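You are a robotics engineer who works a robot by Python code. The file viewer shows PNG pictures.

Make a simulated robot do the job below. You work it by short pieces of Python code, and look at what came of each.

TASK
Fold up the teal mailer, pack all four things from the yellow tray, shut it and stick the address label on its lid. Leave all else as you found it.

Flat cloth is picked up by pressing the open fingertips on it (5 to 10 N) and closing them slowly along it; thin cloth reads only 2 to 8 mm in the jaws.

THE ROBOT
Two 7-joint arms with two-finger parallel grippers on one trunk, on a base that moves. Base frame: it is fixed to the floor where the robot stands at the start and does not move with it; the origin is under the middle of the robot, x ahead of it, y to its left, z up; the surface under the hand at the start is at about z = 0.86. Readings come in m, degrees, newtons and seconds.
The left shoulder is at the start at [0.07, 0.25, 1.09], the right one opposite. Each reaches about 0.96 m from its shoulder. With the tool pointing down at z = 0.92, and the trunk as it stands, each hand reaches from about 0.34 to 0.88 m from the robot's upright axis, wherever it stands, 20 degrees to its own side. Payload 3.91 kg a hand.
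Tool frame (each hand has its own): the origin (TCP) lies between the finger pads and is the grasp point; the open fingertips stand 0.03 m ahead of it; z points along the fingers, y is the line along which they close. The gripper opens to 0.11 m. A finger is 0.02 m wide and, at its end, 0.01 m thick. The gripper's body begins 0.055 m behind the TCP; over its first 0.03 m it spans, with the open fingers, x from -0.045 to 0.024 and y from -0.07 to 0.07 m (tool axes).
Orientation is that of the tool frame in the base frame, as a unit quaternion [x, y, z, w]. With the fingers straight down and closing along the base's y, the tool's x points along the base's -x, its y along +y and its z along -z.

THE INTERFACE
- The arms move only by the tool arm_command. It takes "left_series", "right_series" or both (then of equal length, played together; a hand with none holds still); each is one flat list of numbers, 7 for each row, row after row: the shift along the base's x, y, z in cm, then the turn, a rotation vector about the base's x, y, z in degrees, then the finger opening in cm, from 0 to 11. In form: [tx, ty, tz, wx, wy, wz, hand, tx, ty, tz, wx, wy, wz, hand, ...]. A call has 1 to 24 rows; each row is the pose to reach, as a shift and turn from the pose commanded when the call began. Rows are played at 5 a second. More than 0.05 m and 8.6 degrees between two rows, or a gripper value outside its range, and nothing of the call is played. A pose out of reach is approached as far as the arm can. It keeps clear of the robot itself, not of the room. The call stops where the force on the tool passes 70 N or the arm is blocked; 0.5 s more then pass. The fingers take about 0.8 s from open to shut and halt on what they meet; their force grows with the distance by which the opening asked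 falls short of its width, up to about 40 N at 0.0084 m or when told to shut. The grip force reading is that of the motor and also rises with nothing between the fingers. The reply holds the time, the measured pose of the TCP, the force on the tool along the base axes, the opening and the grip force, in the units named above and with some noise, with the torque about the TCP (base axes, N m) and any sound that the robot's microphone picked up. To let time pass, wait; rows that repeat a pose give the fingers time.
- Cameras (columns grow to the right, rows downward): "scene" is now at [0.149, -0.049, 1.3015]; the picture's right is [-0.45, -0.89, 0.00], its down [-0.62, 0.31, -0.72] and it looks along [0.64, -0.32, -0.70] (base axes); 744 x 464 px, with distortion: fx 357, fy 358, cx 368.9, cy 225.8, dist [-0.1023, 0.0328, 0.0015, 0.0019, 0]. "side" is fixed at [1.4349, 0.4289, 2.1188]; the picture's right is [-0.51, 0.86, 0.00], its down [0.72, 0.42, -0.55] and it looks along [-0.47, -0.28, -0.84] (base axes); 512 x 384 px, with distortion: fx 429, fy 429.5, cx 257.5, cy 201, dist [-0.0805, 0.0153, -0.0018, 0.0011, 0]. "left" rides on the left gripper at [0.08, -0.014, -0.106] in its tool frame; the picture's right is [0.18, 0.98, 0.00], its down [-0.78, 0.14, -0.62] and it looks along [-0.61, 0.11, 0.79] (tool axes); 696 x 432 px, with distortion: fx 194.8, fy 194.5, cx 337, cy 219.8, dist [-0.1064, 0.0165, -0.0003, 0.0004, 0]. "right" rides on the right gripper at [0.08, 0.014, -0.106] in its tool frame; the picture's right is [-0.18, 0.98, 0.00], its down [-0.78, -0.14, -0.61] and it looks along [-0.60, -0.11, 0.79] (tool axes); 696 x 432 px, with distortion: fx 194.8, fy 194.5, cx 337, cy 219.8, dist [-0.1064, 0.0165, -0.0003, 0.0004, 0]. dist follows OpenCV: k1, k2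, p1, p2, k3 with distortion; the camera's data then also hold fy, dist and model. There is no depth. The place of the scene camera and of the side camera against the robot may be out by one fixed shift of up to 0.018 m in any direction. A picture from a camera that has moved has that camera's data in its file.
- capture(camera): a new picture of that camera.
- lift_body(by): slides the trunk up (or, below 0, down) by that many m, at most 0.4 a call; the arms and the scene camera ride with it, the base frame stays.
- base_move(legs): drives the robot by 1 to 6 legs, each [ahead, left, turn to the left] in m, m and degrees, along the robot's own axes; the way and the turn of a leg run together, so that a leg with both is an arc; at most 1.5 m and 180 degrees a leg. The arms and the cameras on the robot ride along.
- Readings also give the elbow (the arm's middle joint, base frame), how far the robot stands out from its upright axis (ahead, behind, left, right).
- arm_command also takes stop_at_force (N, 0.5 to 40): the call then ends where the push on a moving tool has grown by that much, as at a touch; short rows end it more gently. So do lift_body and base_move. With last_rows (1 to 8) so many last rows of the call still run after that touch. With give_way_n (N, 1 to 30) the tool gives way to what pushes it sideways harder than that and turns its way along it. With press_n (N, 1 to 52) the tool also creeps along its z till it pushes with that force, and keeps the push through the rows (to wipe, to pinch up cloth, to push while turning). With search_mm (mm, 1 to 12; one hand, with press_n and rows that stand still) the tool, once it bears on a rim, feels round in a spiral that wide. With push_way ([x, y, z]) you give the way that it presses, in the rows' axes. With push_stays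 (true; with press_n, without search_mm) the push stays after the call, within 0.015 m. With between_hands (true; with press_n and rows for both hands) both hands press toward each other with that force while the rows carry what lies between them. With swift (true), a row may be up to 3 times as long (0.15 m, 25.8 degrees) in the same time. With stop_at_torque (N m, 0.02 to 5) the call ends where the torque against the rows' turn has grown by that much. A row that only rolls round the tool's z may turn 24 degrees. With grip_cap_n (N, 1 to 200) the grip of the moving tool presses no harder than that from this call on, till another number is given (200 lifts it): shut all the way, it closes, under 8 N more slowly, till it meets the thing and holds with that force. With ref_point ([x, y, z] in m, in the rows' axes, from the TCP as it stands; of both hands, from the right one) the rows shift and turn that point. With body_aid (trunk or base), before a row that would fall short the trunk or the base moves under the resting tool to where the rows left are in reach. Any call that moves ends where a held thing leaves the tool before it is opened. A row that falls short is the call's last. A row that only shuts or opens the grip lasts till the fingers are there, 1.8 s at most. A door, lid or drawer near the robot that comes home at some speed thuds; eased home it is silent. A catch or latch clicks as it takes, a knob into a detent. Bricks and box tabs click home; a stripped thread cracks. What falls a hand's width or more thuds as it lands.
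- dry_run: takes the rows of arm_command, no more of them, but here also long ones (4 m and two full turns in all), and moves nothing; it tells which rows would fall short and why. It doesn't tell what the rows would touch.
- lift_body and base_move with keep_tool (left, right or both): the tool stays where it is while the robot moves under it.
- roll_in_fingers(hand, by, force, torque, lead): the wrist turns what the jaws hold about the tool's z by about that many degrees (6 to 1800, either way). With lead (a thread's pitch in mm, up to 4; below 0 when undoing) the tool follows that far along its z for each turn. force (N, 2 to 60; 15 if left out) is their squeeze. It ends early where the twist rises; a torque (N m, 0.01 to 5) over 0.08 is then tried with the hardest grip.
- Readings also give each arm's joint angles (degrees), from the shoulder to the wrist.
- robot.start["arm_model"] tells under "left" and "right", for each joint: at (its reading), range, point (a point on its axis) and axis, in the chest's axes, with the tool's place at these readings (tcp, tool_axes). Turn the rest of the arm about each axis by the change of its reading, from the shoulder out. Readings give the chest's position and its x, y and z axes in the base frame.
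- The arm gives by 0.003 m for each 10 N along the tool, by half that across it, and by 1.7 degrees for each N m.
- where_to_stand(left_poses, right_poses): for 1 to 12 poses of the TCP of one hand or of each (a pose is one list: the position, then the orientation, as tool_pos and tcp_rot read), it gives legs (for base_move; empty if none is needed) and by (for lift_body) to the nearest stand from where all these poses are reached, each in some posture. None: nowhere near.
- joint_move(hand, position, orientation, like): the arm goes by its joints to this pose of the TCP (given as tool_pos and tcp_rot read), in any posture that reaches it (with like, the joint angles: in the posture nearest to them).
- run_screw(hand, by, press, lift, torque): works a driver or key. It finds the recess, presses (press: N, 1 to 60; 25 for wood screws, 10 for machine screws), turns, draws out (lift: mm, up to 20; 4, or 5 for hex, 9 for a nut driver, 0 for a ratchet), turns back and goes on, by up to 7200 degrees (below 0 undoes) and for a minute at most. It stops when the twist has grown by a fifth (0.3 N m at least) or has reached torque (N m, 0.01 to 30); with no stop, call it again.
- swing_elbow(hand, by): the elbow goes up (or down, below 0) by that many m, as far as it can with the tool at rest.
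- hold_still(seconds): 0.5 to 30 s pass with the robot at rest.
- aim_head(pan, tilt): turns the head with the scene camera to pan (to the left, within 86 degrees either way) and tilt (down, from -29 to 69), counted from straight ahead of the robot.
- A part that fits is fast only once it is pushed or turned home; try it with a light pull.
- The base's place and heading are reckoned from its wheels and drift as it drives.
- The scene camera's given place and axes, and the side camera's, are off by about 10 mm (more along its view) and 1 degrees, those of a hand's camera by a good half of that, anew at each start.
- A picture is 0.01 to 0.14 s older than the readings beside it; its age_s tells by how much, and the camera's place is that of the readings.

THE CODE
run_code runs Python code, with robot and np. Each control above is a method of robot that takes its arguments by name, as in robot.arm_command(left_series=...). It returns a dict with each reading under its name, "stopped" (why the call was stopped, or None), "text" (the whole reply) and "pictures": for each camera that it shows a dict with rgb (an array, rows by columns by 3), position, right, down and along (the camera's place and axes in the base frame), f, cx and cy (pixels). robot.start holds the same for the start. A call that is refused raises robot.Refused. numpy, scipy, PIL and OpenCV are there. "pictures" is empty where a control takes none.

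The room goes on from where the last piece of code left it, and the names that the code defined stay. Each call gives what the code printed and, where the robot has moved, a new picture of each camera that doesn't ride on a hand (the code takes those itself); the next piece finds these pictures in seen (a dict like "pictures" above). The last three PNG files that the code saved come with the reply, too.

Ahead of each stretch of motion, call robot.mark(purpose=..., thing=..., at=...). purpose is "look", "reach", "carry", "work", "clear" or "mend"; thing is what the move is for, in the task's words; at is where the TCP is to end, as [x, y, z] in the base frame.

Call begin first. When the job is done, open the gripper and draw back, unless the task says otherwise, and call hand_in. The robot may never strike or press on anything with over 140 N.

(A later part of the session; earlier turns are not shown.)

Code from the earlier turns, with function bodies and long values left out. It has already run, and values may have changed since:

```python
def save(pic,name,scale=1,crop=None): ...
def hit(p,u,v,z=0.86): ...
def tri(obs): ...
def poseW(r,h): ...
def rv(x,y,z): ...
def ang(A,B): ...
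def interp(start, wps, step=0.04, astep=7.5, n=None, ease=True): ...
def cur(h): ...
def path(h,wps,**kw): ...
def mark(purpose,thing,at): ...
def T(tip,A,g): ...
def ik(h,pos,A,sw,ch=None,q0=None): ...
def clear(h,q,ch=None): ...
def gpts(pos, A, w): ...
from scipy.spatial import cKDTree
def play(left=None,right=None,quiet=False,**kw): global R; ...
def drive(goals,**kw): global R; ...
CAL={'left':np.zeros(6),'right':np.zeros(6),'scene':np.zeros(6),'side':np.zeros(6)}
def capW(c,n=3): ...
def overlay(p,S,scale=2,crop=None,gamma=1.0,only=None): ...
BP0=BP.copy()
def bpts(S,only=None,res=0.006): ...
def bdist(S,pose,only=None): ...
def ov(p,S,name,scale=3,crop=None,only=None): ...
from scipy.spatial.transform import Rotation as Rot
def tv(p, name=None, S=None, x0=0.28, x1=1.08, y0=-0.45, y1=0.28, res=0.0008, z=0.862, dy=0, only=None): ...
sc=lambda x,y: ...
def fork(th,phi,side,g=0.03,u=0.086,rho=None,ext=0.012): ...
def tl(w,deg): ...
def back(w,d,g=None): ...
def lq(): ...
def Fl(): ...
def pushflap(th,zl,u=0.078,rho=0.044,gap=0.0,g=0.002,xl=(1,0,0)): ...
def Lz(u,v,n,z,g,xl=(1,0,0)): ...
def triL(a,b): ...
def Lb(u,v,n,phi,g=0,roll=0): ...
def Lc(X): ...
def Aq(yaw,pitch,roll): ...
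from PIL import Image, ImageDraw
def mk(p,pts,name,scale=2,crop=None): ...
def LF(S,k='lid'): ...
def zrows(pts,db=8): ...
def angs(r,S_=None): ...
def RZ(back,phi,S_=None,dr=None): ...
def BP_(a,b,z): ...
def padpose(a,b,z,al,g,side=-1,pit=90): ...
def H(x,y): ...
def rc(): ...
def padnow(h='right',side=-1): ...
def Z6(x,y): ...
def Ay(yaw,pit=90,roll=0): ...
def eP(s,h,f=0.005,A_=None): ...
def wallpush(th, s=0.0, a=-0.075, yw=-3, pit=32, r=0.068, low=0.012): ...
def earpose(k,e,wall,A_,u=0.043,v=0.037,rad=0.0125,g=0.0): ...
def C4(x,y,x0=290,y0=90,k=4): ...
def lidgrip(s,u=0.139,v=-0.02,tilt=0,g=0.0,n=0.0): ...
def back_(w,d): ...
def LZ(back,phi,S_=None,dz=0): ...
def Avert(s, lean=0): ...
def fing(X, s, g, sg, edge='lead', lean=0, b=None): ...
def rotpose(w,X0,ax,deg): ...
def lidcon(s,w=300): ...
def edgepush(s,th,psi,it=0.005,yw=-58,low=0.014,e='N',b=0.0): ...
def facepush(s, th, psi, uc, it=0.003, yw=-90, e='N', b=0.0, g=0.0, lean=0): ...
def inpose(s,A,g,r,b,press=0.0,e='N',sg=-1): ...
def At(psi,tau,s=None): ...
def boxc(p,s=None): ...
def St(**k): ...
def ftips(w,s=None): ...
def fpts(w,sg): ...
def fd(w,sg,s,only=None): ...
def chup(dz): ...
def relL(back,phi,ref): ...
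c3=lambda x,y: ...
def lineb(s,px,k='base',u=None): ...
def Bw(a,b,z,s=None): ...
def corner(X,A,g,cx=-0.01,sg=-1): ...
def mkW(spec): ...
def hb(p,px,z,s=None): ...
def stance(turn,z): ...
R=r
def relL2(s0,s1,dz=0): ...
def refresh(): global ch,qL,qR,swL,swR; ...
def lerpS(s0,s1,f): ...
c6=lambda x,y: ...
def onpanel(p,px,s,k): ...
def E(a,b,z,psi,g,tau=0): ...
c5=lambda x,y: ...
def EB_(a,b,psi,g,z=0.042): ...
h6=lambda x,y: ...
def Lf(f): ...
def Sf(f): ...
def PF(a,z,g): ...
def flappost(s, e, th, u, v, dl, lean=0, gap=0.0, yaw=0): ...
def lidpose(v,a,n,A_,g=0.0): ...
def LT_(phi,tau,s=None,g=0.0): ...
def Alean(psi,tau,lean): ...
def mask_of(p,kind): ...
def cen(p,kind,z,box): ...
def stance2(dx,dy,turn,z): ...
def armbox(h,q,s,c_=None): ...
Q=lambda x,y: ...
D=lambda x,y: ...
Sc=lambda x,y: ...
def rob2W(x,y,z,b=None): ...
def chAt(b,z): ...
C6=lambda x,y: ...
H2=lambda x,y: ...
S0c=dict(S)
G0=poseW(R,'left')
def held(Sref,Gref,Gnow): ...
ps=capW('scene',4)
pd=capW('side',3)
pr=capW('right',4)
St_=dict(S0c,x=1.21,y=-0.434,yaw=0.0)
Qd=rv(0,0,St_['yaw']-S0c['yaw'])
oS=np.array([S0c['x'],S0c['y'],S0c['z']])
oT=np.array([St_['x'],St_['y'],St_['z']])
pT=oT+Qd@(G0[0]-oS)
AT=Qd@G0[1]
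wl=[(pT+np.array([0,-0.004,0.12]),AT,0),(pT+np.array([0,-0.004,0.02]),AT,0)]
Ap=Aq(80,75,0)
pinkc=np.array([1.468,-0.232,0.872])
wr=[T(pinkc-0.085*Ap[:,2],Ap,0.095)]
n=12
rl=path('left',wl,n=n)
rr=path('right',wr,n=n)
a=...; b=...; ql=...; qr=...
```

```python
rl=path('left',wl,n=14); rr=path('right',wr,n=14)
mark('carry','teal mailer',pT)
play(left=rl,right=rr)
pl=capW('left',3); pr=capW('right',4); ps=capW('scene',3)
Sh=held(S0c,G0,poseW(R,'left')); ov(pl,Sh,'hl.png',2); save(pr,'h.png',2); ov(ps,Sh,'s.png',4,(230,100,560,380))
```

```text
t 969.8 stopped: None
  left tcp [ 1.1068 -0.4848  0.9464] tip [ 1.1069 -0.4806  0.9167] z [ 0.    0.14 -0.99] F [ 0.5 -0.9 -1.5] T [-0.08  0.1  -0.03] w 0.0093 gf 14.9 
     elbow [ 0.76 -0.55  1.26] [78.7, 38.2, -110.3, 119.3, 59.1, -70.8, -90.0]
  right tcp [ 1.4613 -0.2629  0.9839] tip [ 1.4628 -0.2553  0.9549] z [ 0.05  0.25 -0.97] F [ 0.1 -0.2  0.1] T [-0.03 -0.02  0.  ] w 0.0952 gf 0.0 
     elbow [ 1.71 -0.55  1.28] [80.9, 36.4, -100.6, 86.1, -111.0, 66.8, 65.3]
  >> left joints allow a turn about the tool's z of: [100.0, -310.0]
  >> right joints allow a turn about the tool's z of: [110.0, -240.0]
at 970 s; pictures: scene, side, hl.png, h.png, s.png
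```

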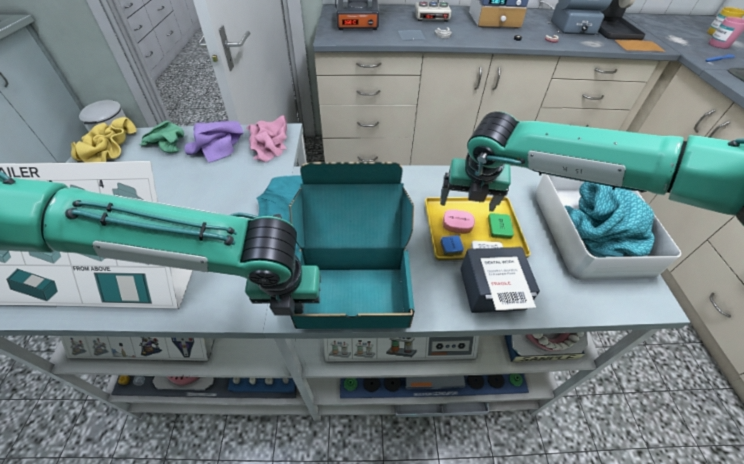

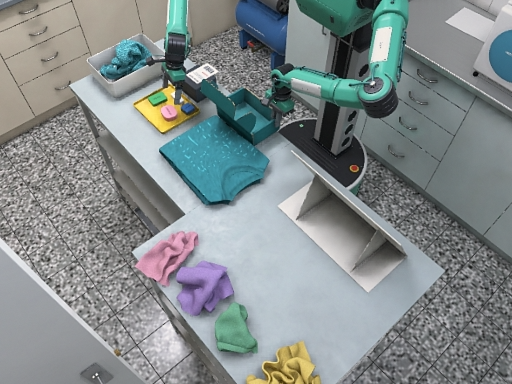

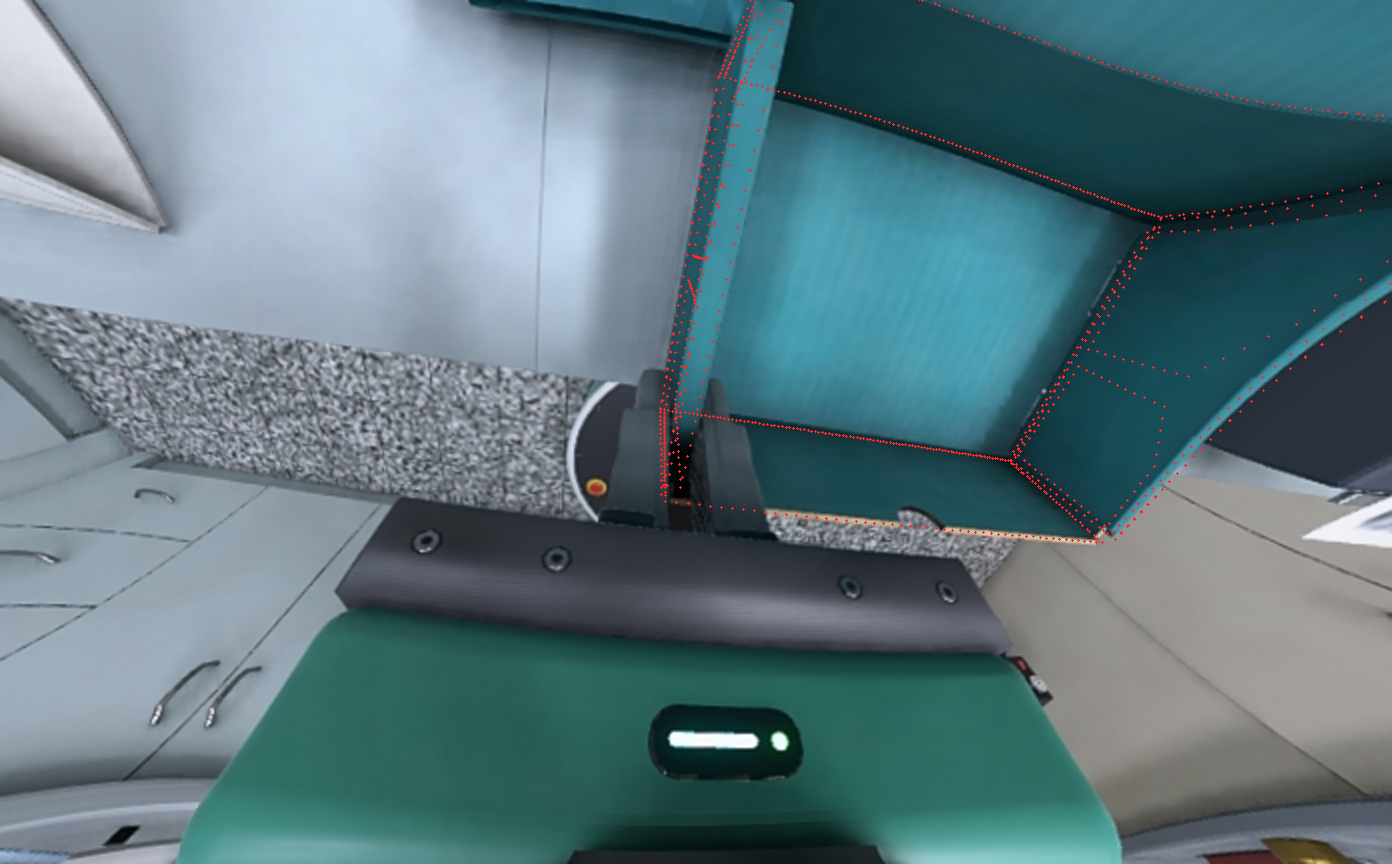

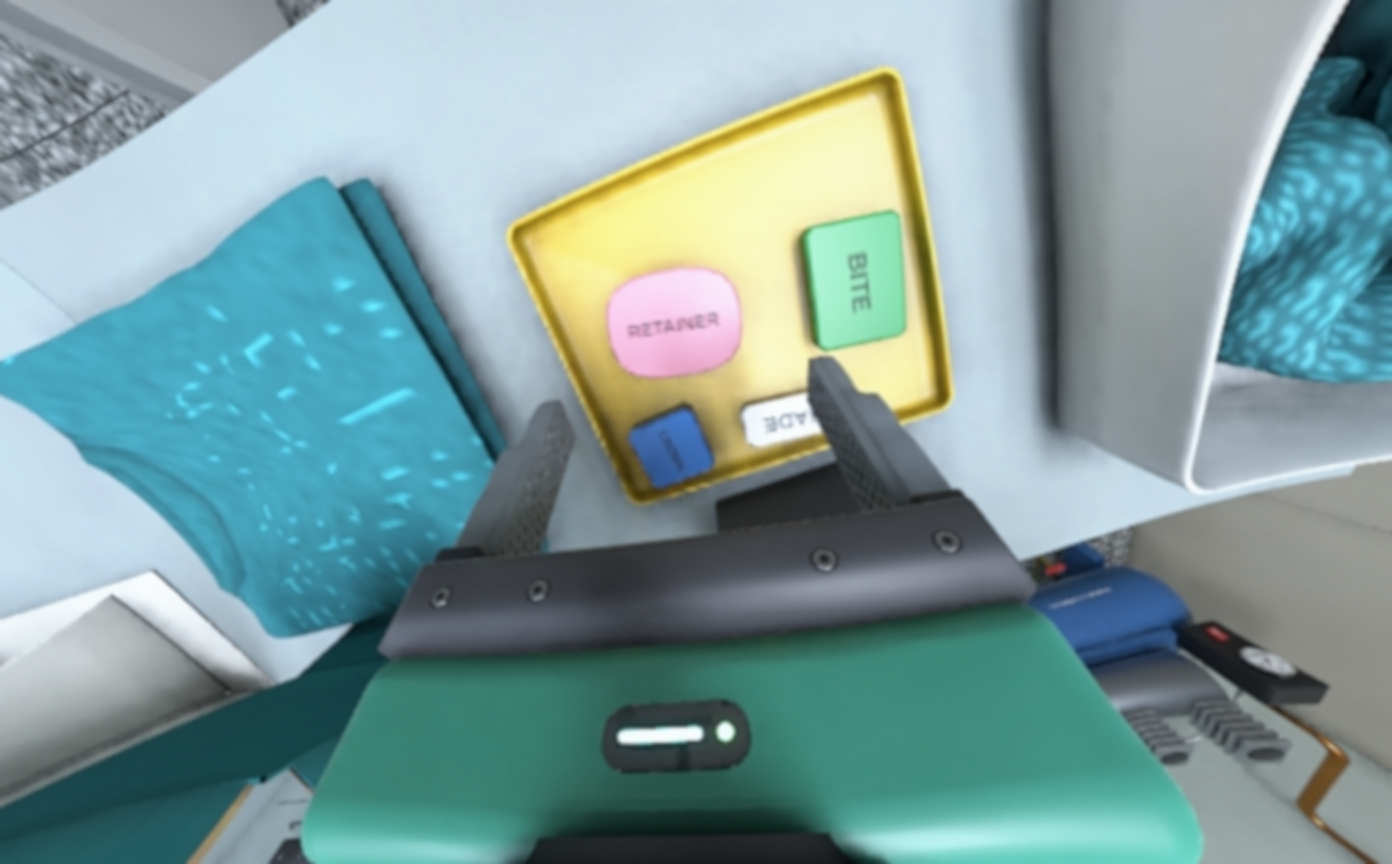

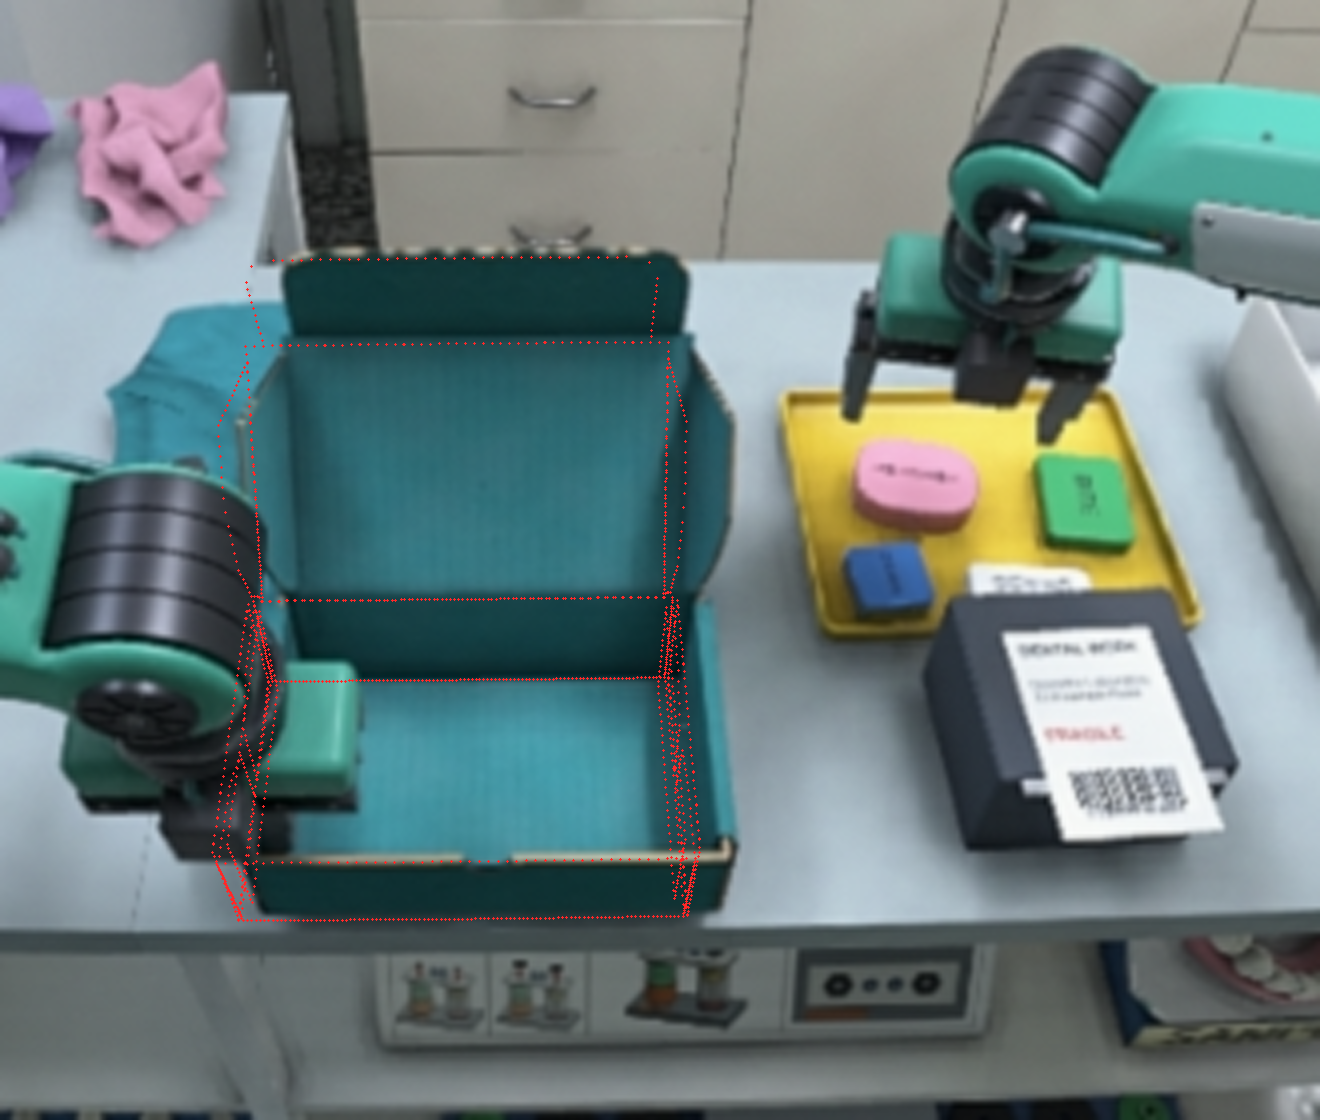

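```python
print(CAL)
print('edge',[hit(pl,*H2(*p),0.860) for p in [(538,371),(100,310),(620,381)]])
print('shirt',[hit(pl,*H2(*p),0.866) for p in [(728,47),(552,21)]], [hit(pl,*H2(*p),0.885) for p in [(728,35),(552,10)]])
print('box back',Bw(0,0.069,0,Sh),'front',Bw(0,-0.069,0,Sh),Sh['yaw'],Sh['roll'],Sh['pitch'],Sh['z'])
prA=pr
im=[tv(prA,None,None,1.37,1.65,-0.36,-0.13,0.0004,z) for z in (0.864,0.885)]
Image.fromarray(np.hstack(im)).save('d.png'); save(prA,'h.png',5,(245,25,490,265))
```

```text
{'left': array([-0.0004,  0.0013,  0.0025, -0.0022, -0.0024,  0.0083]), 'right': array([ 0.0021,  0.0007,  0.0026, -0.0035, -0.0036,  0.0053]), 'scene': array([ 0.0095,  0.0065, -0.0046,  0.0064,  0.0086,  0.0134]), 'side': array([0., 0., 0., 0., 0., 0.])}
edge [array([ 1.0375, -0.5031,  0.86  ]), array([ 0.7974, -0.5008,  0.86  ]), array([ 1.0807, -0.5023,  0.86  ])]
shirt [array([ 1.1053, -0.3567,  0.866 ]), array([ 1.039 , -0.3596,  0.866 ])] [array([ 1.103, -0.36 ,  0.885]), array([ 1.0439, -0.3631,  0.885 ])]
box back [ 1.2092 -0.3693  0.8799] front [ 1.2093 -0.5073  0.8799] 0.008738431251740914 -0.21373512183335275 -0.028116432997130875 0.8798763305295703
at 970 s; pictures: d.png, h.png
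```

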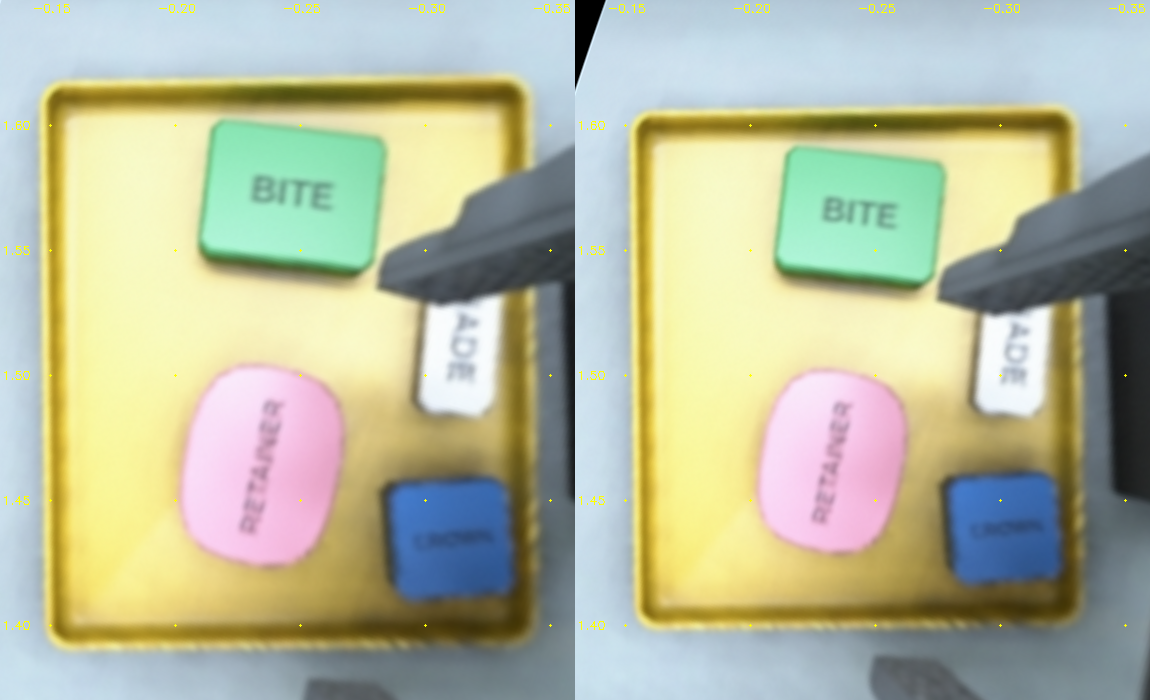

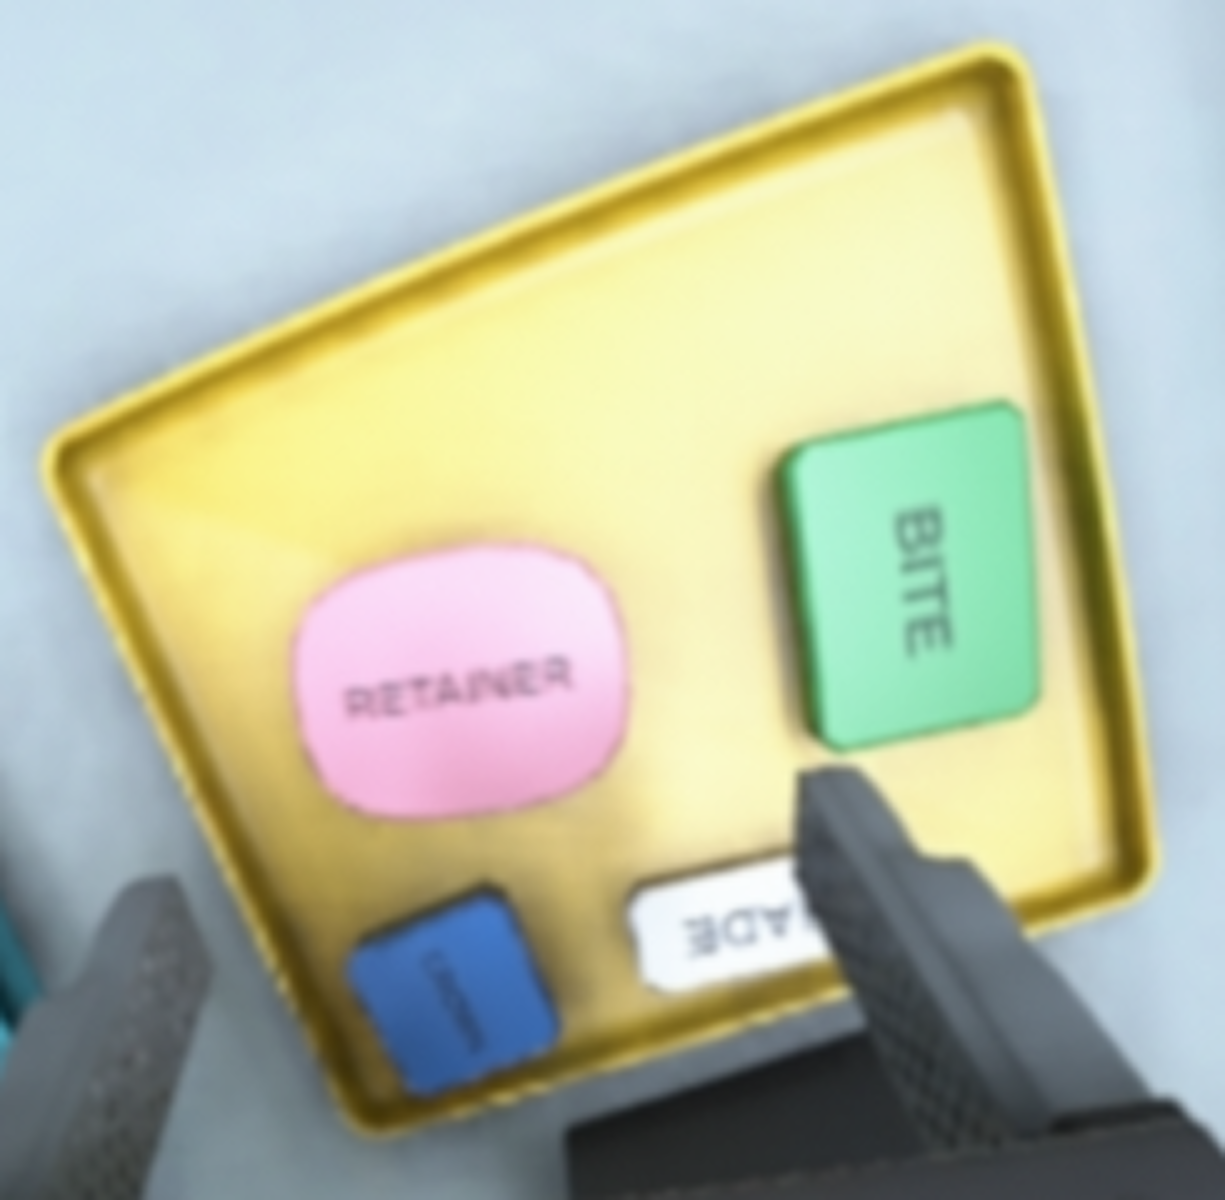

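```python
Sb=dict(St_)
def placepose(a,b,zc,ztip,tilt,g,s=None):
    s=s or Sb; A=Aq(90+s['yaw'],90-tilt,0); c=Bw(a,b,zc,s); t=(zc-ztip)/np.cos(np.radians(tilt))
    return T(c+t*A[:,2],A,g)
keys=['lid','tuck','dustN','dustF','back','front','innN','innF','topN','topF']
for nm,a,b,zc,g in (('pink',-0.040,0.031,0.018,0.082),('green',0.043,0.027,0.011,0.06),('blue',-0.045,-0.026,0.012,0.055),('white',0.04,-0.028,0.009,0.078)):
    for tilt in (0,8,15,20,25):
        w=placepose(a,b,zc,0.0075,tilt,g)
        print(nm,tilt,{k:bdist(Sb,w,[k])[0] for k in keys})
```

```text
pink 0 {'lid': 0.001, 'tuck': 0.01, 'dustN': 0.001, 'dustF': 0.07, 'back': 0.026, 'front': 0.063, 'innN': 0.004, 'innF': 0.074, 'topN': 0.004, 'topF': 0.074}
pink 8 {'lid': 0.003, 'tuck': 0.029, 'dustN': 0.007, 'dustF': 0.071, 'back': 0.025, 'front': 0.051, 'innN': 0.004, 'innF': 0.072, 'topN': 0.004, 'topF': 0.072}
pink 15 {'lid': 0.021, 'tuck': 0.046, 'dustN': 0.02, 'dustF': 0.073, 'back': 0.024, 'front': 0.041, 'innN': 0.004, 'innF': 0.071, 'topN': 0.004, 'topF': 0.071}
pink 20 {'lid': 0.034, 'tuck': 0.056, 'dustN': 0.03, 'dustF': 0.076, 'back': 0.023, 'front': 0.034, 'innN': 0.004, 'innF': 0.071, 'topN': 0.004, 'topF': 0.071}
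pink 25 {'lid': 0.046, 'tuck': 0.067, 'dustN': 0.032, 'dustF': 0.08, 'back': 0.022, 'front': 0.027, 'innN': 0.003, 'innF': 0.071, 'topN': 0.003, 'topF': 0.071}
green 0 {'lid': 0.0, 'tuck': 0.014, 'dustN': 0.073, 'dustF': 0.003, 'back': 0.03, 'front': 0.059, 'innN': 0.077, 'innF': 0.012, 'topN': 0.077, 'topF': 0.012}
green 8 {'lid': 0.008, 'tuck': 0.034, 'dustN': 0.074, 'dustF': 0.012, 'back': 0.03, 'front': 0.046, 'innN': 0.075, 'innF': 0.012, 'topN': 0.075, 'topF': 0.012}
green 15 {'lid': 0.026, 'tuck': 0.052, 'dustN': 0.078, 'dustF': 0.026, 'back': 0.03, 'front': 0.035, 'innN': 0.074, 'innF': 0.009, 'topN': 0.074, 'topF': 0.009}
green 20 {'lid': 0.039, 'tuck': 0.062, 'dustN': 0.082, 'dustF': 0.029, 'back': 0.03, 'front': 0.028, 'innN': 0.074, 'innF': 0.004, 'topN': 0.074, 'topF': 0.004}
green 25 {'lid': 0.052, 'tuck': 0.074, 'dustN': 0.087, 'dustF': 0.03, 'back': 0.03, 'front': 0.02, 'innN': 0.074, 'innF': 0.003, 'topN': 0.074, 'topF': 0.003}
blue 0 {'lid': 0.03, 'tuck': 0.066, 'dustN': 0.027, 'dustF': 0.09, 'back': 0.061, 'front': 0.026, 'innN': 0.012, 'innF': 0.079, 'topN': 0.012, 'topF': 0.079}
blue 8 {'lid': 0.052, 'tuck': 0.086, 'dustN': 0.028, 'dustF': 0.099, 'back': 0.075, 'front': 0.02, 'innN': 0.012, 'innF': 0.078, 'topN': 0.012, 'topF': 0.078}
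blue 15 {'lid': 0.07, 'tuck': 0.103, 'dustN': 0.034, 'dustF': 0.109, 'back': 0.082, 'front': 0.016, 'innN': 0.012, 'innF': 0.077, 'topN': 0.012, 'topF': 0.077}
blue 20 {'lid': 0.083, 'tuck': 0.114, 'dustN': 0.043, 'dustF': 0.116, 'back': 0.082, 'front': 0.013, 'innN': 0.012, 'innF': 0.077, 'topN': 0.012, 'topF': 0.077}
blue 25 {'lid': 0.096, 'tuck': 0.125, 'dustN': 0.053, 'dustF': 0.124, 'back': 0.082, 'front': 0.007, 'innN': 0.012, 'innF': 0.077, 'topN': 0.012, 'topF': 0.077}
white 0 {'lid': 0.032, 'tuck': 0.068, 'dustN': 0.087, 'dustF': 0.032, 'back': 0.061, 'front': 0.026, 'innN': 0.074, 'innF': 0.006, 'topN': 0.074, 'topF': 0.006}
white 8 {'lid': 0.054, 'tuck': 0.089, 'dustN': 0.097, 'dustF': 0.033, 'back': 0.075, 'front': 0.02, 'innN': 0.073, 'innF': 0.006, 'topN': 0.073, 'topF': 0.006}
white 15 {'lid': 0.072, 'tuck': 0.106, 'dustN': 0.108, 'dustF': 0.039, 'back': 0.085, 'front': 0.016, 'innN': 0.072, 'innF': 0.006, 'topN': 0.072, 'topF': 0.006}
white 20 {'lid': 0.086, 'tuck': 0.117, 'dustN': 0.116, 'dustF': 0.048, 'back': 0.085, 'front': 0.01, 'innN': 0.072, 'innF': 0.006, 'topN': 0.072, 'topF': 0.006}
white 25 {'lid': 0.099, 'tuck': 0.129, 'dustN': 0.123, 'dustF': 0.058, 'back': 0.085, 'front': 0.004, 'innN': 0.072, 'innF': 0.006, 'topN': 0.072, 'topF': 0.006}
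at 970 s; pictures: none, as the robot has not moved
```

```python
def pickpose(c,yaw,tilt,ztip,g):
    A=Aq(90+yaw,90-tilt,0); c=np.array(c,float); t=(c[2]-ztip)/np.cos(np.radians(tilt)); return T(c+t*A[:,2],A,g)
ITEM={'pink':dict(c=[1.4664,-0.2321,0.880],yaw=-11,tilt=17,w=0.072,d=0.056,h=0.030,a=-0.036,b=0.031),
      'green':dict(c=[1.5665,-0.245,0.873],yaw=-6.5,tilt=15,w=0.050,d=0.066,h=0.016,a=0.046,b=0.027),
      'blue':dict(c=[1.4388,-0.3028,0.875],yaw=3,tilt=6,w=0.044,d=0.045,h=0.02,a=-0.045,b=-0.026),
      'white':dict(c=[1.518,-0.307,0.871],yaw=-5,tilt=5,w=0.068,d=0.029,h=0.013,a=0.036,b=-0.028)}
it=ITEM['pink']; gp=pickpose(it['c'],it['yaw'],it['tilt'],0.8705,0.088)
mark('carry','teal mailer',pT)
rl=interp(cur('left'),[(pT+np.array([0,0,0.0005]),AT,0)],n=5); rr=interp(cur('right'),[gp],n=5)
play(left=rl,right=rr)
pl=capW('left',3); pr=capW('right',3); Sh=held(S0c,G0,poseW(R,'left')); print({k:round(float(Sh[k]),4) for k in ('x','y','z','yaw','roll','pitch')})
Image.fromarray(np.vstack([overlay(pl,Sh,1.5),overlay(pr,None,1.5)])).save('h.png')
```

```text
t 971.1 stopped: None
  left tcp [ 1.1068 -0.4822  0.9287] tip [ 1.107  -0.4779  0.899 ] z [ 0.01  0.14 -0.99] F [-0.9 -1.1  2. ] T [0.22 0.01 0.06] w 0.0093 gf 14.5 
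     elbow [ 0.76 -0.55  1.25] [77.0, 37.6, -110.9, 117.3, 57.3, -69.4, -90.3]
  right tcp [ 1.467  -0.2366  0.8986] tip [ 1.4684 -0.228   0.8699] z [ 0.05  0.28 -0.96] F [ 0.2 -0.  -0.5] T [ 0.   -0.01 -0.01] w 0.0883 gf 0.0 
     elbow [ 1.68 -0.55  1.23] [73.4, 31.4, -101.3, 74.2, -115.2, 58.4, 63.0]
  >> left joints allow a turn about the tool's z of: [100.0, -340.0]
  >> right joints allow a turn about the tool's z of: [140.0, -240.0]
{'x': 1.2096, 'y': -0.4356, 'z': 0.8627, 'yaw': -0.1173, 'roll': 0.0465, 'pitch': -0.2104}
at 971 s; pictures: scene, side, h.png
```

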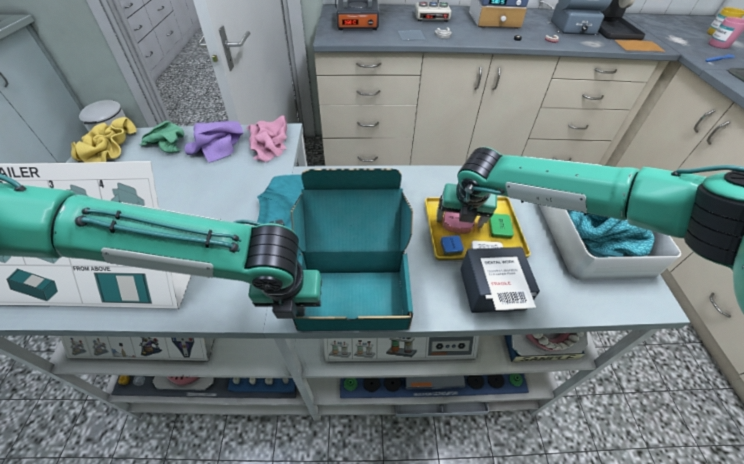

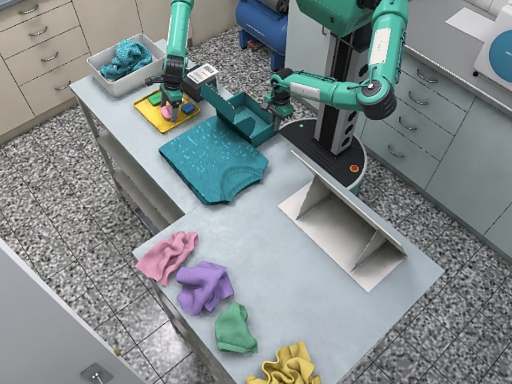

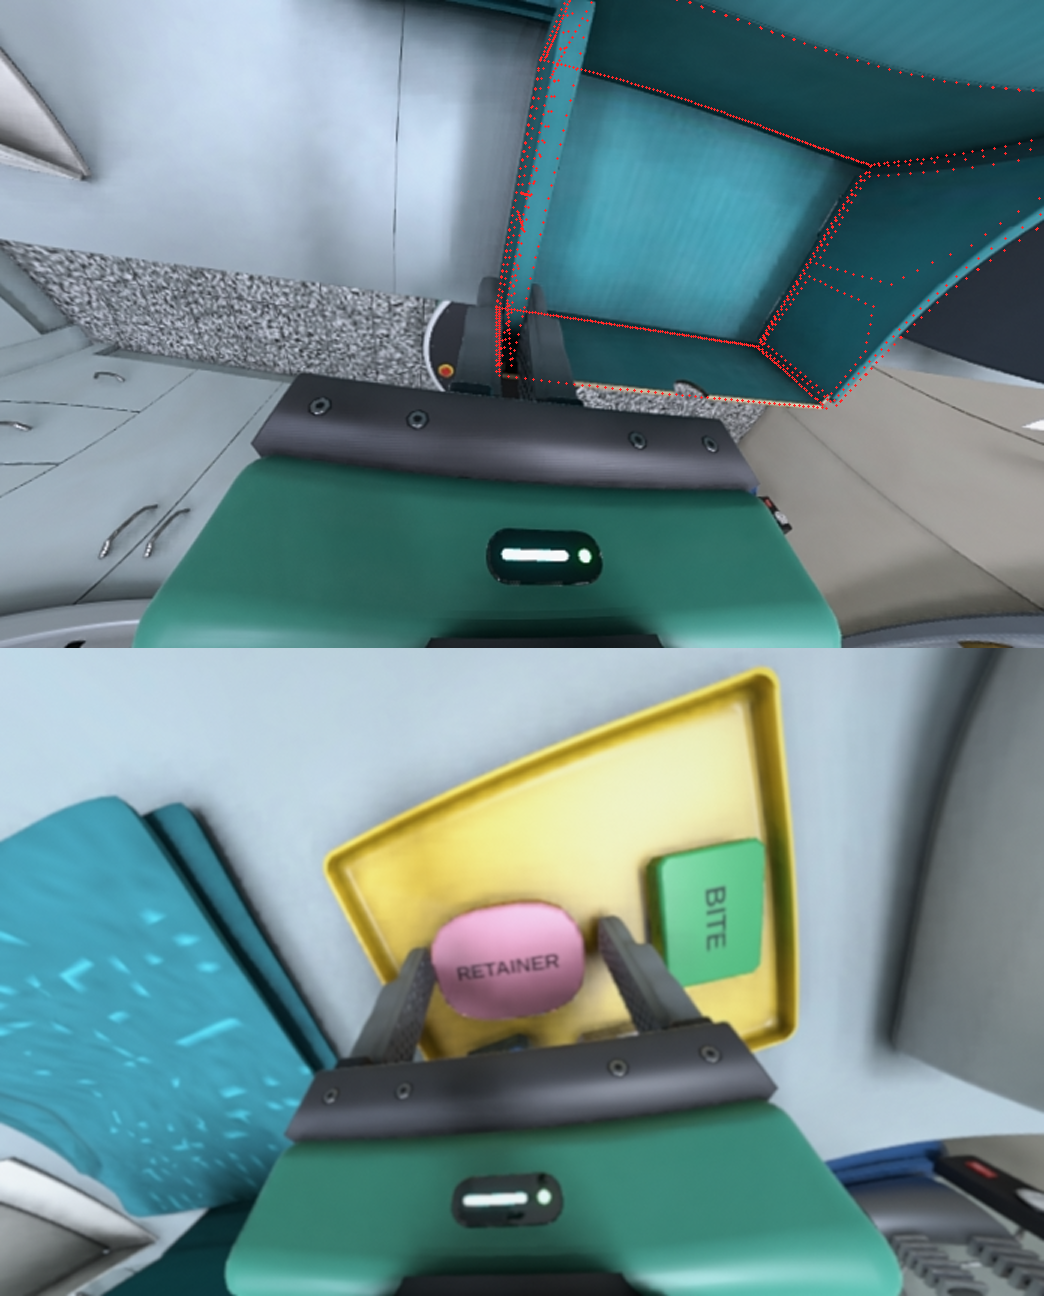

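```python
from scipy.interpolate import PchipInterpolator, CubicSpline
def spl(start,wps,step=0.036,astep=7.0,n=None):
    pts=[start]+list(wps); P=np.array([w[0] for w in pts]); A0=pts[0][1]
    V=np.array([Rot.from_matrix(w[1]@A0.T).as_rotvec() for w in pts]); Gs=np.array([w[2] for w in pts])
    L=np.r_[0,np.cumsum([max(np.linalg.norm(b[0]-a[0])/step,ang(a[1],b[1])/astep,0.05) for a,b in zip(pts[:-1],pts[1:])])]
    f=PchipInterpolator(L,np.c_[P,V,Gs])
    n=n or int(np.ceil(L[-1]*1.04))+2
    w=np.ones(n); w[0]=0.5; w[-1]=0.35; w[-2]=0.75
    out=[]
    for s in np.cumsum(w)/w.sum()*L[-1]:
        x=f(min(s,L[-1])); out.append((x[:3],Rot.from_rotvec(x[3:6]).as_matrix()@A0,float(max(x[6],0))))
    return out
c2=hit(pr,508/1.5,312/1.5,0.893); print(c2, tri([(pr,508/1.5,312/1.5),(prA,674/2,322/2)]), tri([(pr,716/1.5,270/1.5),(prA,858/2,283/2)]))
S=dict(S0c,x=1.2096,y=-0.4350,yaw=-0.1); Sb=S
mark('reach','pink retainer case',gp[0])
pl_,Al_,_=cur('left'); pr_,Ar_,_=cur('right')
pr_=pr_-0.0025*Ar_[:,1]
play(left=[(pl_,Al_,0.009),(pl_,Al_,0.028)],right=[(pr_,Ar_,0.080),(pr_,Ar_,0.0)],grip_cap_n=14)
pr=capW('right',2); pl=capW('left',2)
Image.fromarray(np.vstack([overlay(pl,S,1.5),overlay(pr,None,1.5)])).save('h.png')
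```

```text
[ 1.4683 -0.2274  0.893 ] (array([ 1.4658, -0.2325,  0.8755]), [0.0001310099213427006, 0.0001310099213427912]) (array([ 1.5674, -0.2449,  0.8788]), [0.00047257797153752324, 0.00047257797153758564])
t 972.6 stopped: None
  left tcp [ 1.1061 -0.4815  0.9276] tip [ 1.1063 -0.4771  0.8979] z [ 0.01  0.14 -0.99] F [-0.3 -1.3  0. ] T [ 0.01 -0.02 -0.01] w 0.0284 gf 0.1 
     elbow [ 0.76 -0.55  1.25] [77.0, 37.6, -110.9, 117.2, 57.3, -69.4, -90.3]
  right tcp [ 1.4635 -0.2362  0.8995] tip [ 1.4651 -0.2277  0.8708] z [ 0.05  0.28 -0.96] F [-0.8  0.7  0.8] T [-0.02  0.   -0.01] w 0.073 gf 11.5 
     elbow [ 1.68 -0.55  1.23] [73.4, 31.1, -101.2, 74.0, -115.4, 58.6, 63.7]
  >> left joints allow a turn about the tool's z of: [100.0, -340.0]
  >> right joints allow a turn about the tool's z of: [140.0, -240.0]
at 973 s; pictures: scene, side, h.png
```

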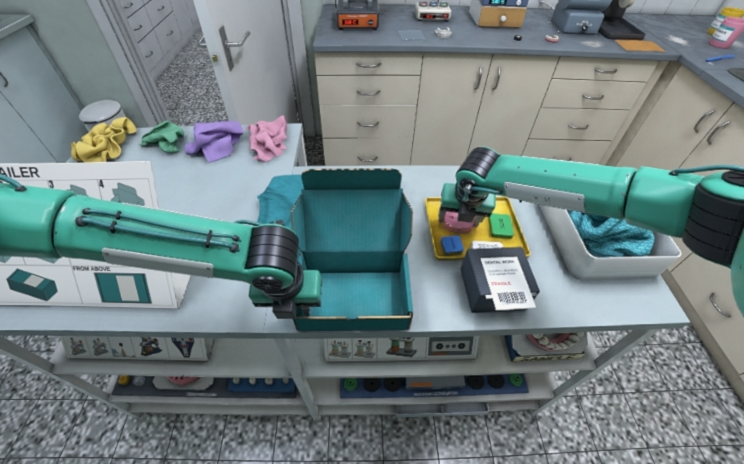

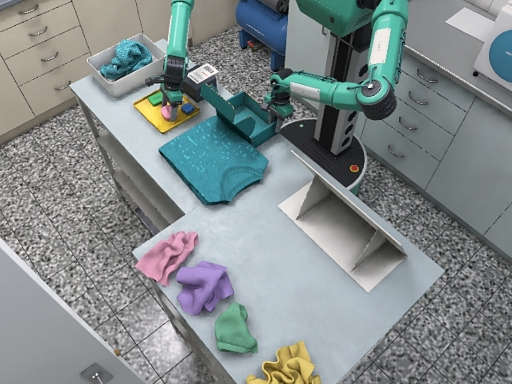

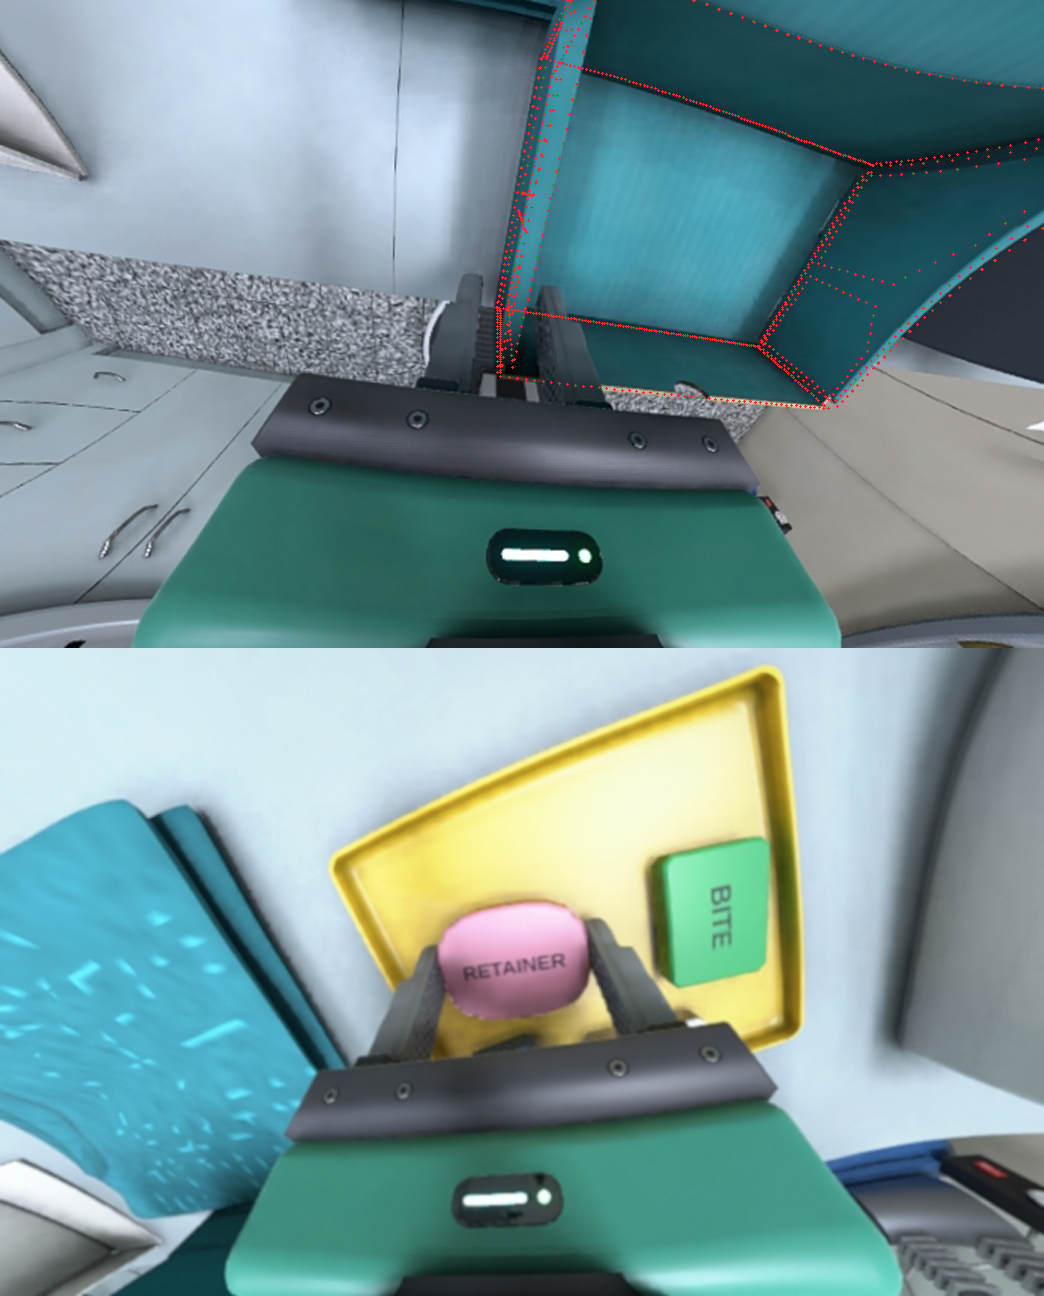

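```python
def itempts(it,pose0,pose):
    g=np.array(np.meshgrid(np.linspace(-1,1,7)*it['w']/2,np.linspace(-1,1,7)*it['d']/2,[0.864,0.864+it['h']])).reshape(3,-1).T
    P=g@rv(0,0,it['yaw']).T+np.array([it['c'][0],it['c'][1],0])
    return (P-pose0[0])@(pose[1]@pose0[1].T).T+pose[0]
def putpose(it,pose0,dz=0.0):
    Q=rv(0,0,S['yaw']-it['yaw']); c=np.array([it['c'][0],it['c'][1],0]); t=Bw(it['a'],it['b'],0); t[2]=0
    return (t+Q@(pose0[0]-c)+np.array([0,0,dz]),Q@pose0[1],0.0)
def chk(rows,it=None,pose0=None,h='right',other=None,ev=1):
    q=None; B=cKDTree(bpts(S))
    for i,w in enumerate(rows):
        if i%ev and i!=len(rows)-1: continue
        q,e=ik(h,w[0],w[1],5,q0=q); ww=(w[0],w[1],max(w[2],it['w']) if it else w[2])
        s=f"{(w[0]+0.03*w[1][:,2]).round(3)} q{q.round(0)} e{e:.2f} hand {bdist(S,ww)[0]} arm {armbox(h,q,S)}"
        if it: s+=f" item {B.query(itempts(it,pose0,w))[0].min():.3f}"
        if other: s+=f" other {cKDTree(gpts(*other[i])).query(gpts(*ww))[0].min():.3f}"
        print(s)
def carry(it,P0):
    p,A,_=P0; pp,Ap_,_=putpose(it,P0); up=np.array([0,0,1.]); zt=p[2]
    Am=Rot.from_rotvec(Rot.from_matrix(Ap_@A.T).as_rotvec()*0.6).as_matrix()@A
    off=(pp-Bw(it['a'],it['b'],0)); off[2]=0
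    w=[(p+0.04*up+np.array([-0.003,-0.004,0]),A,0),
       (np.array([1.425,-0.385,zt+0.112]),Am,0),
       (Bw(0.135,-0.036,0)*[1,1,0]+off+up*(zt+0.112),Ap_,0),
       (Bw(max(it['a']+0.018,-0.02) if it['a']<0 else it['a'],min(it['b'],0.005),0)*[1,1,0]+off+up*(zt+0.092),Ap_,0),
       (pp+0.025*up,Ap_,0),(pp,Ap_,0)]
    return w
it=ITEM['pink']; it['c']=[1.4655,-0.2312,0.88]; it['w']=0.073
P0=cur('right'); wr=carry(it,P0); rr=spl(P0,wr)
pl_,Al_,_=cur('left')
wl=[(pl_-0.05*Al_[:,2],Al_,0.028),T([1.075,-0.485,1.0],Aq(90,85,0),0.04),T([0.985,-0.46,1.04],Aq(90,88,0),0.06)]
rl=spl(cur('left'),wl,n=9); rl+= [rl[-1]]*(len(rr)-len(rl))
chk(rr,it,P0,other=rl); print(); chk(rl[:9],h='left')
```

```text
[ 1.465 -0.228  0.888] q[  73.   32.  -97.   75. -116.   61.   62.] e0.00 hand 0.07 arm 0.095 item 0.153 other 0.250
[ 1.462 -0.234  0.916] q[  75.   34.  -98.   79. -115.   63.   63.] e0.00 hand 0.068 arm 0.098 item 0.138 other 0.247
[ 1.457 -0.253  0.937] q[  77.   36.  -98.   85. -115.   66.   65.] e0.00 hand 0.064 arm 0.098 item 0.119 other 0.239
[ 1.451 -0.284  0.956] q[  78.   39.  -98.   93. -116.   68.   68.] e0.00 hand 0.059 arm 0.097 item 0.102 other 0.238
[ 1.443 -0.32   0.971] q[  80.   41.  -99.  101. -117.   70.   72.] e0.00 hand 0.055 arm 0.094 item 0.092 other 0.235
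[ 1.433 -0.356  0.98 ] q[  80.   43. -100.  108. -118.   71.   75.] e0.00 hand 0.054 arm 0.098 item 0.082 other 0.242
[ 1.421 -0.385  0.982] q[  81.   44. -101.  113. -120.   72.   78.] e0.00 hand 0.054 arm 0.102 item 0.073 other 0.257
[ 1.403 -0.418  0.982] q[  81.   43. -102.  118. -122.   74.   83.] e0.00 hand 0.046 arm 0.11 item 0.058 other 0.263
[ 1.379 -0.448  0.982] q[  81.   41. -104.  122. -124.   76.   88.] e0.00 hand 0.05 arm 0.121 item 0.053 other 0.251
[ 1.353 -0.466  0.982] q[  81.   37. -105.  124. -124.   77.   92.] e0.00 hand 0.049 arm 0.127 item 0.046 other 0.225
[ 1.325 -0.466  0.981] q[  82.   32. -105.  122. -124.   78.   95.] e0.00 hand 0.053 arm 0.123 item 0.045 other 0.197
[ 1.288 -0.46   0.979] q[  82.   26. -105.  118. -122.   78.   97.] e0.00 hand 0.047 arm 0.117 item 0.043 other 0.161
[ 1.249 -0.45   0.976] q[  82.   20. -105.  113. -121.   78.   98.] e0.00 hand 0.043 arm 0.117 item 0.046 other 0.123
[ 1.215 -0.439  0.97 ] q[  82.   15. -105.  108. -120.   77.   98.] e0.00 hand 0.056 arm 0.122 item 0.051 other 0.090
[ 1.193 -0.428  0.963] q[  82.   12. -105.  103. -120.   76.   97.] e0.00 hand 0.043 arm 0.107 item 0.049 other 0.067
[ 1.181 -0.414  0.943] q[  80.   10. -106.   98. -120.   75.   95.] e0.00 hand 0.022 arm 0.082 item 0.027 other 0.060
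[ 1.174 -0.402  0.907] q[  77.    8. -108.   93. -122.   71.   94.] e0.00 hand 0.012 arm 0.054 item 0.012 other 0.072
[ 1.173 -0.4    0.882] q[  75.    7. -109.   90. -124.   70.   93.] e0.00 hand 0.012 arm 0.047 item 0.009 other 0.072
[ 1.173 -0.4    0.87 ] q[  74.    7. -110.   89. -124.   69.   93.] e0.00 hand 0.005 arm 0.045 item 0.004 other 0.074

[ 1.108 -0.479  0.913] q[  75.   38. -107.  118.   58.  -73.  -92.] e0.00 hand 0.009 arm 0.081
[ 1.108 -0.483  0.941] q[  78.   39. -106.  121.   61.  -75.  -91.] e0.00 hand 0.013 arm 0.099
[ 1.102 -0.484  0.967] q[  80.   40. -105.  122.   65.  -76.  -92.] e0.00 hand 0.036 arm 0.112
[ 1.084 -0.485  0.991] q[  83.   43. -103.  124.   70.  -78.  -95.] e0.00 hand 0.06 arm 0.124
[ 1.065 -0.484  1.008] q[  84.   47. -102.  125.   73.  -79.  -99.] e0.00 hand 0.077 arm 0.135
[ 1.043 -0.48   1.022] q[  86.   50. -101.  124.   76.  -79. -103.] e0.00 hand 0.093 arm 0.145
[ 1.017 -0.472  1.033] q[  87.   54. -100.  124.   79.  -80. -108.] e0.00 hand 0.1 arm 0.155
[ 0.996 -0.464  1.039] q[  87.   56.  -99.  122.   80.  -80. -112.] e0.00 hand 0.105 arm 0.164
[ 0.985 -0.46   1.04 ] q[  87.   57.  -99.  122.   81.  -80. -114.] e0.00 hand 0.109 arm 0.169
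at 973 s; pictures: none, as the robot has not moved
```

```python
mark('carry','pink retainer case',rr[-1][0])
play(left=rl,right=rr)
pr=capW('right',2); pl=capW('left',2)
Image.fromarray(np.vstack([overlay(pr,S,1.7),overlay(pl,S,1.7)])).save('h.png')
```

```text
t 977.6 stopped: None
  left tcp [ 0.9842 -0.4609  1.0694] tip [ 0.9843 -0.4599  1.0394] z [ 0.    0.03 -1.  ] F [ 0.5 -0.2 -0.6] T [-0.03  0.02  0.01] w 0.0604 gf 0.1 
     elbow [ 0.66 -0.64  1.34] [92.5, 57.7, -104.5, 122.5, 82.4, -77.9, -113.3]
  right tcp [ 1.1727 -0.4098  0.8994] tip [ 1.1727 -0.4009  0.8707] z [-0.    0.29 -0.96] F [ 0.8  0.8 -0.6] T [-0.    0.01  0.04] w 0.0733 gf 12.0 
     elbow [ 1.53 -0.51  1.2 ] [71.1, 7.6, -105.3, 90.0, -127.7, 72.9, 92.4]
  >> left joints allow a turn about the tool's z of: [50.0, -280.0]
  >> right joints allow a turn about the tool's z of: [110.0, -280.0]
at 978 s; pictures: scene, side, h.png
```

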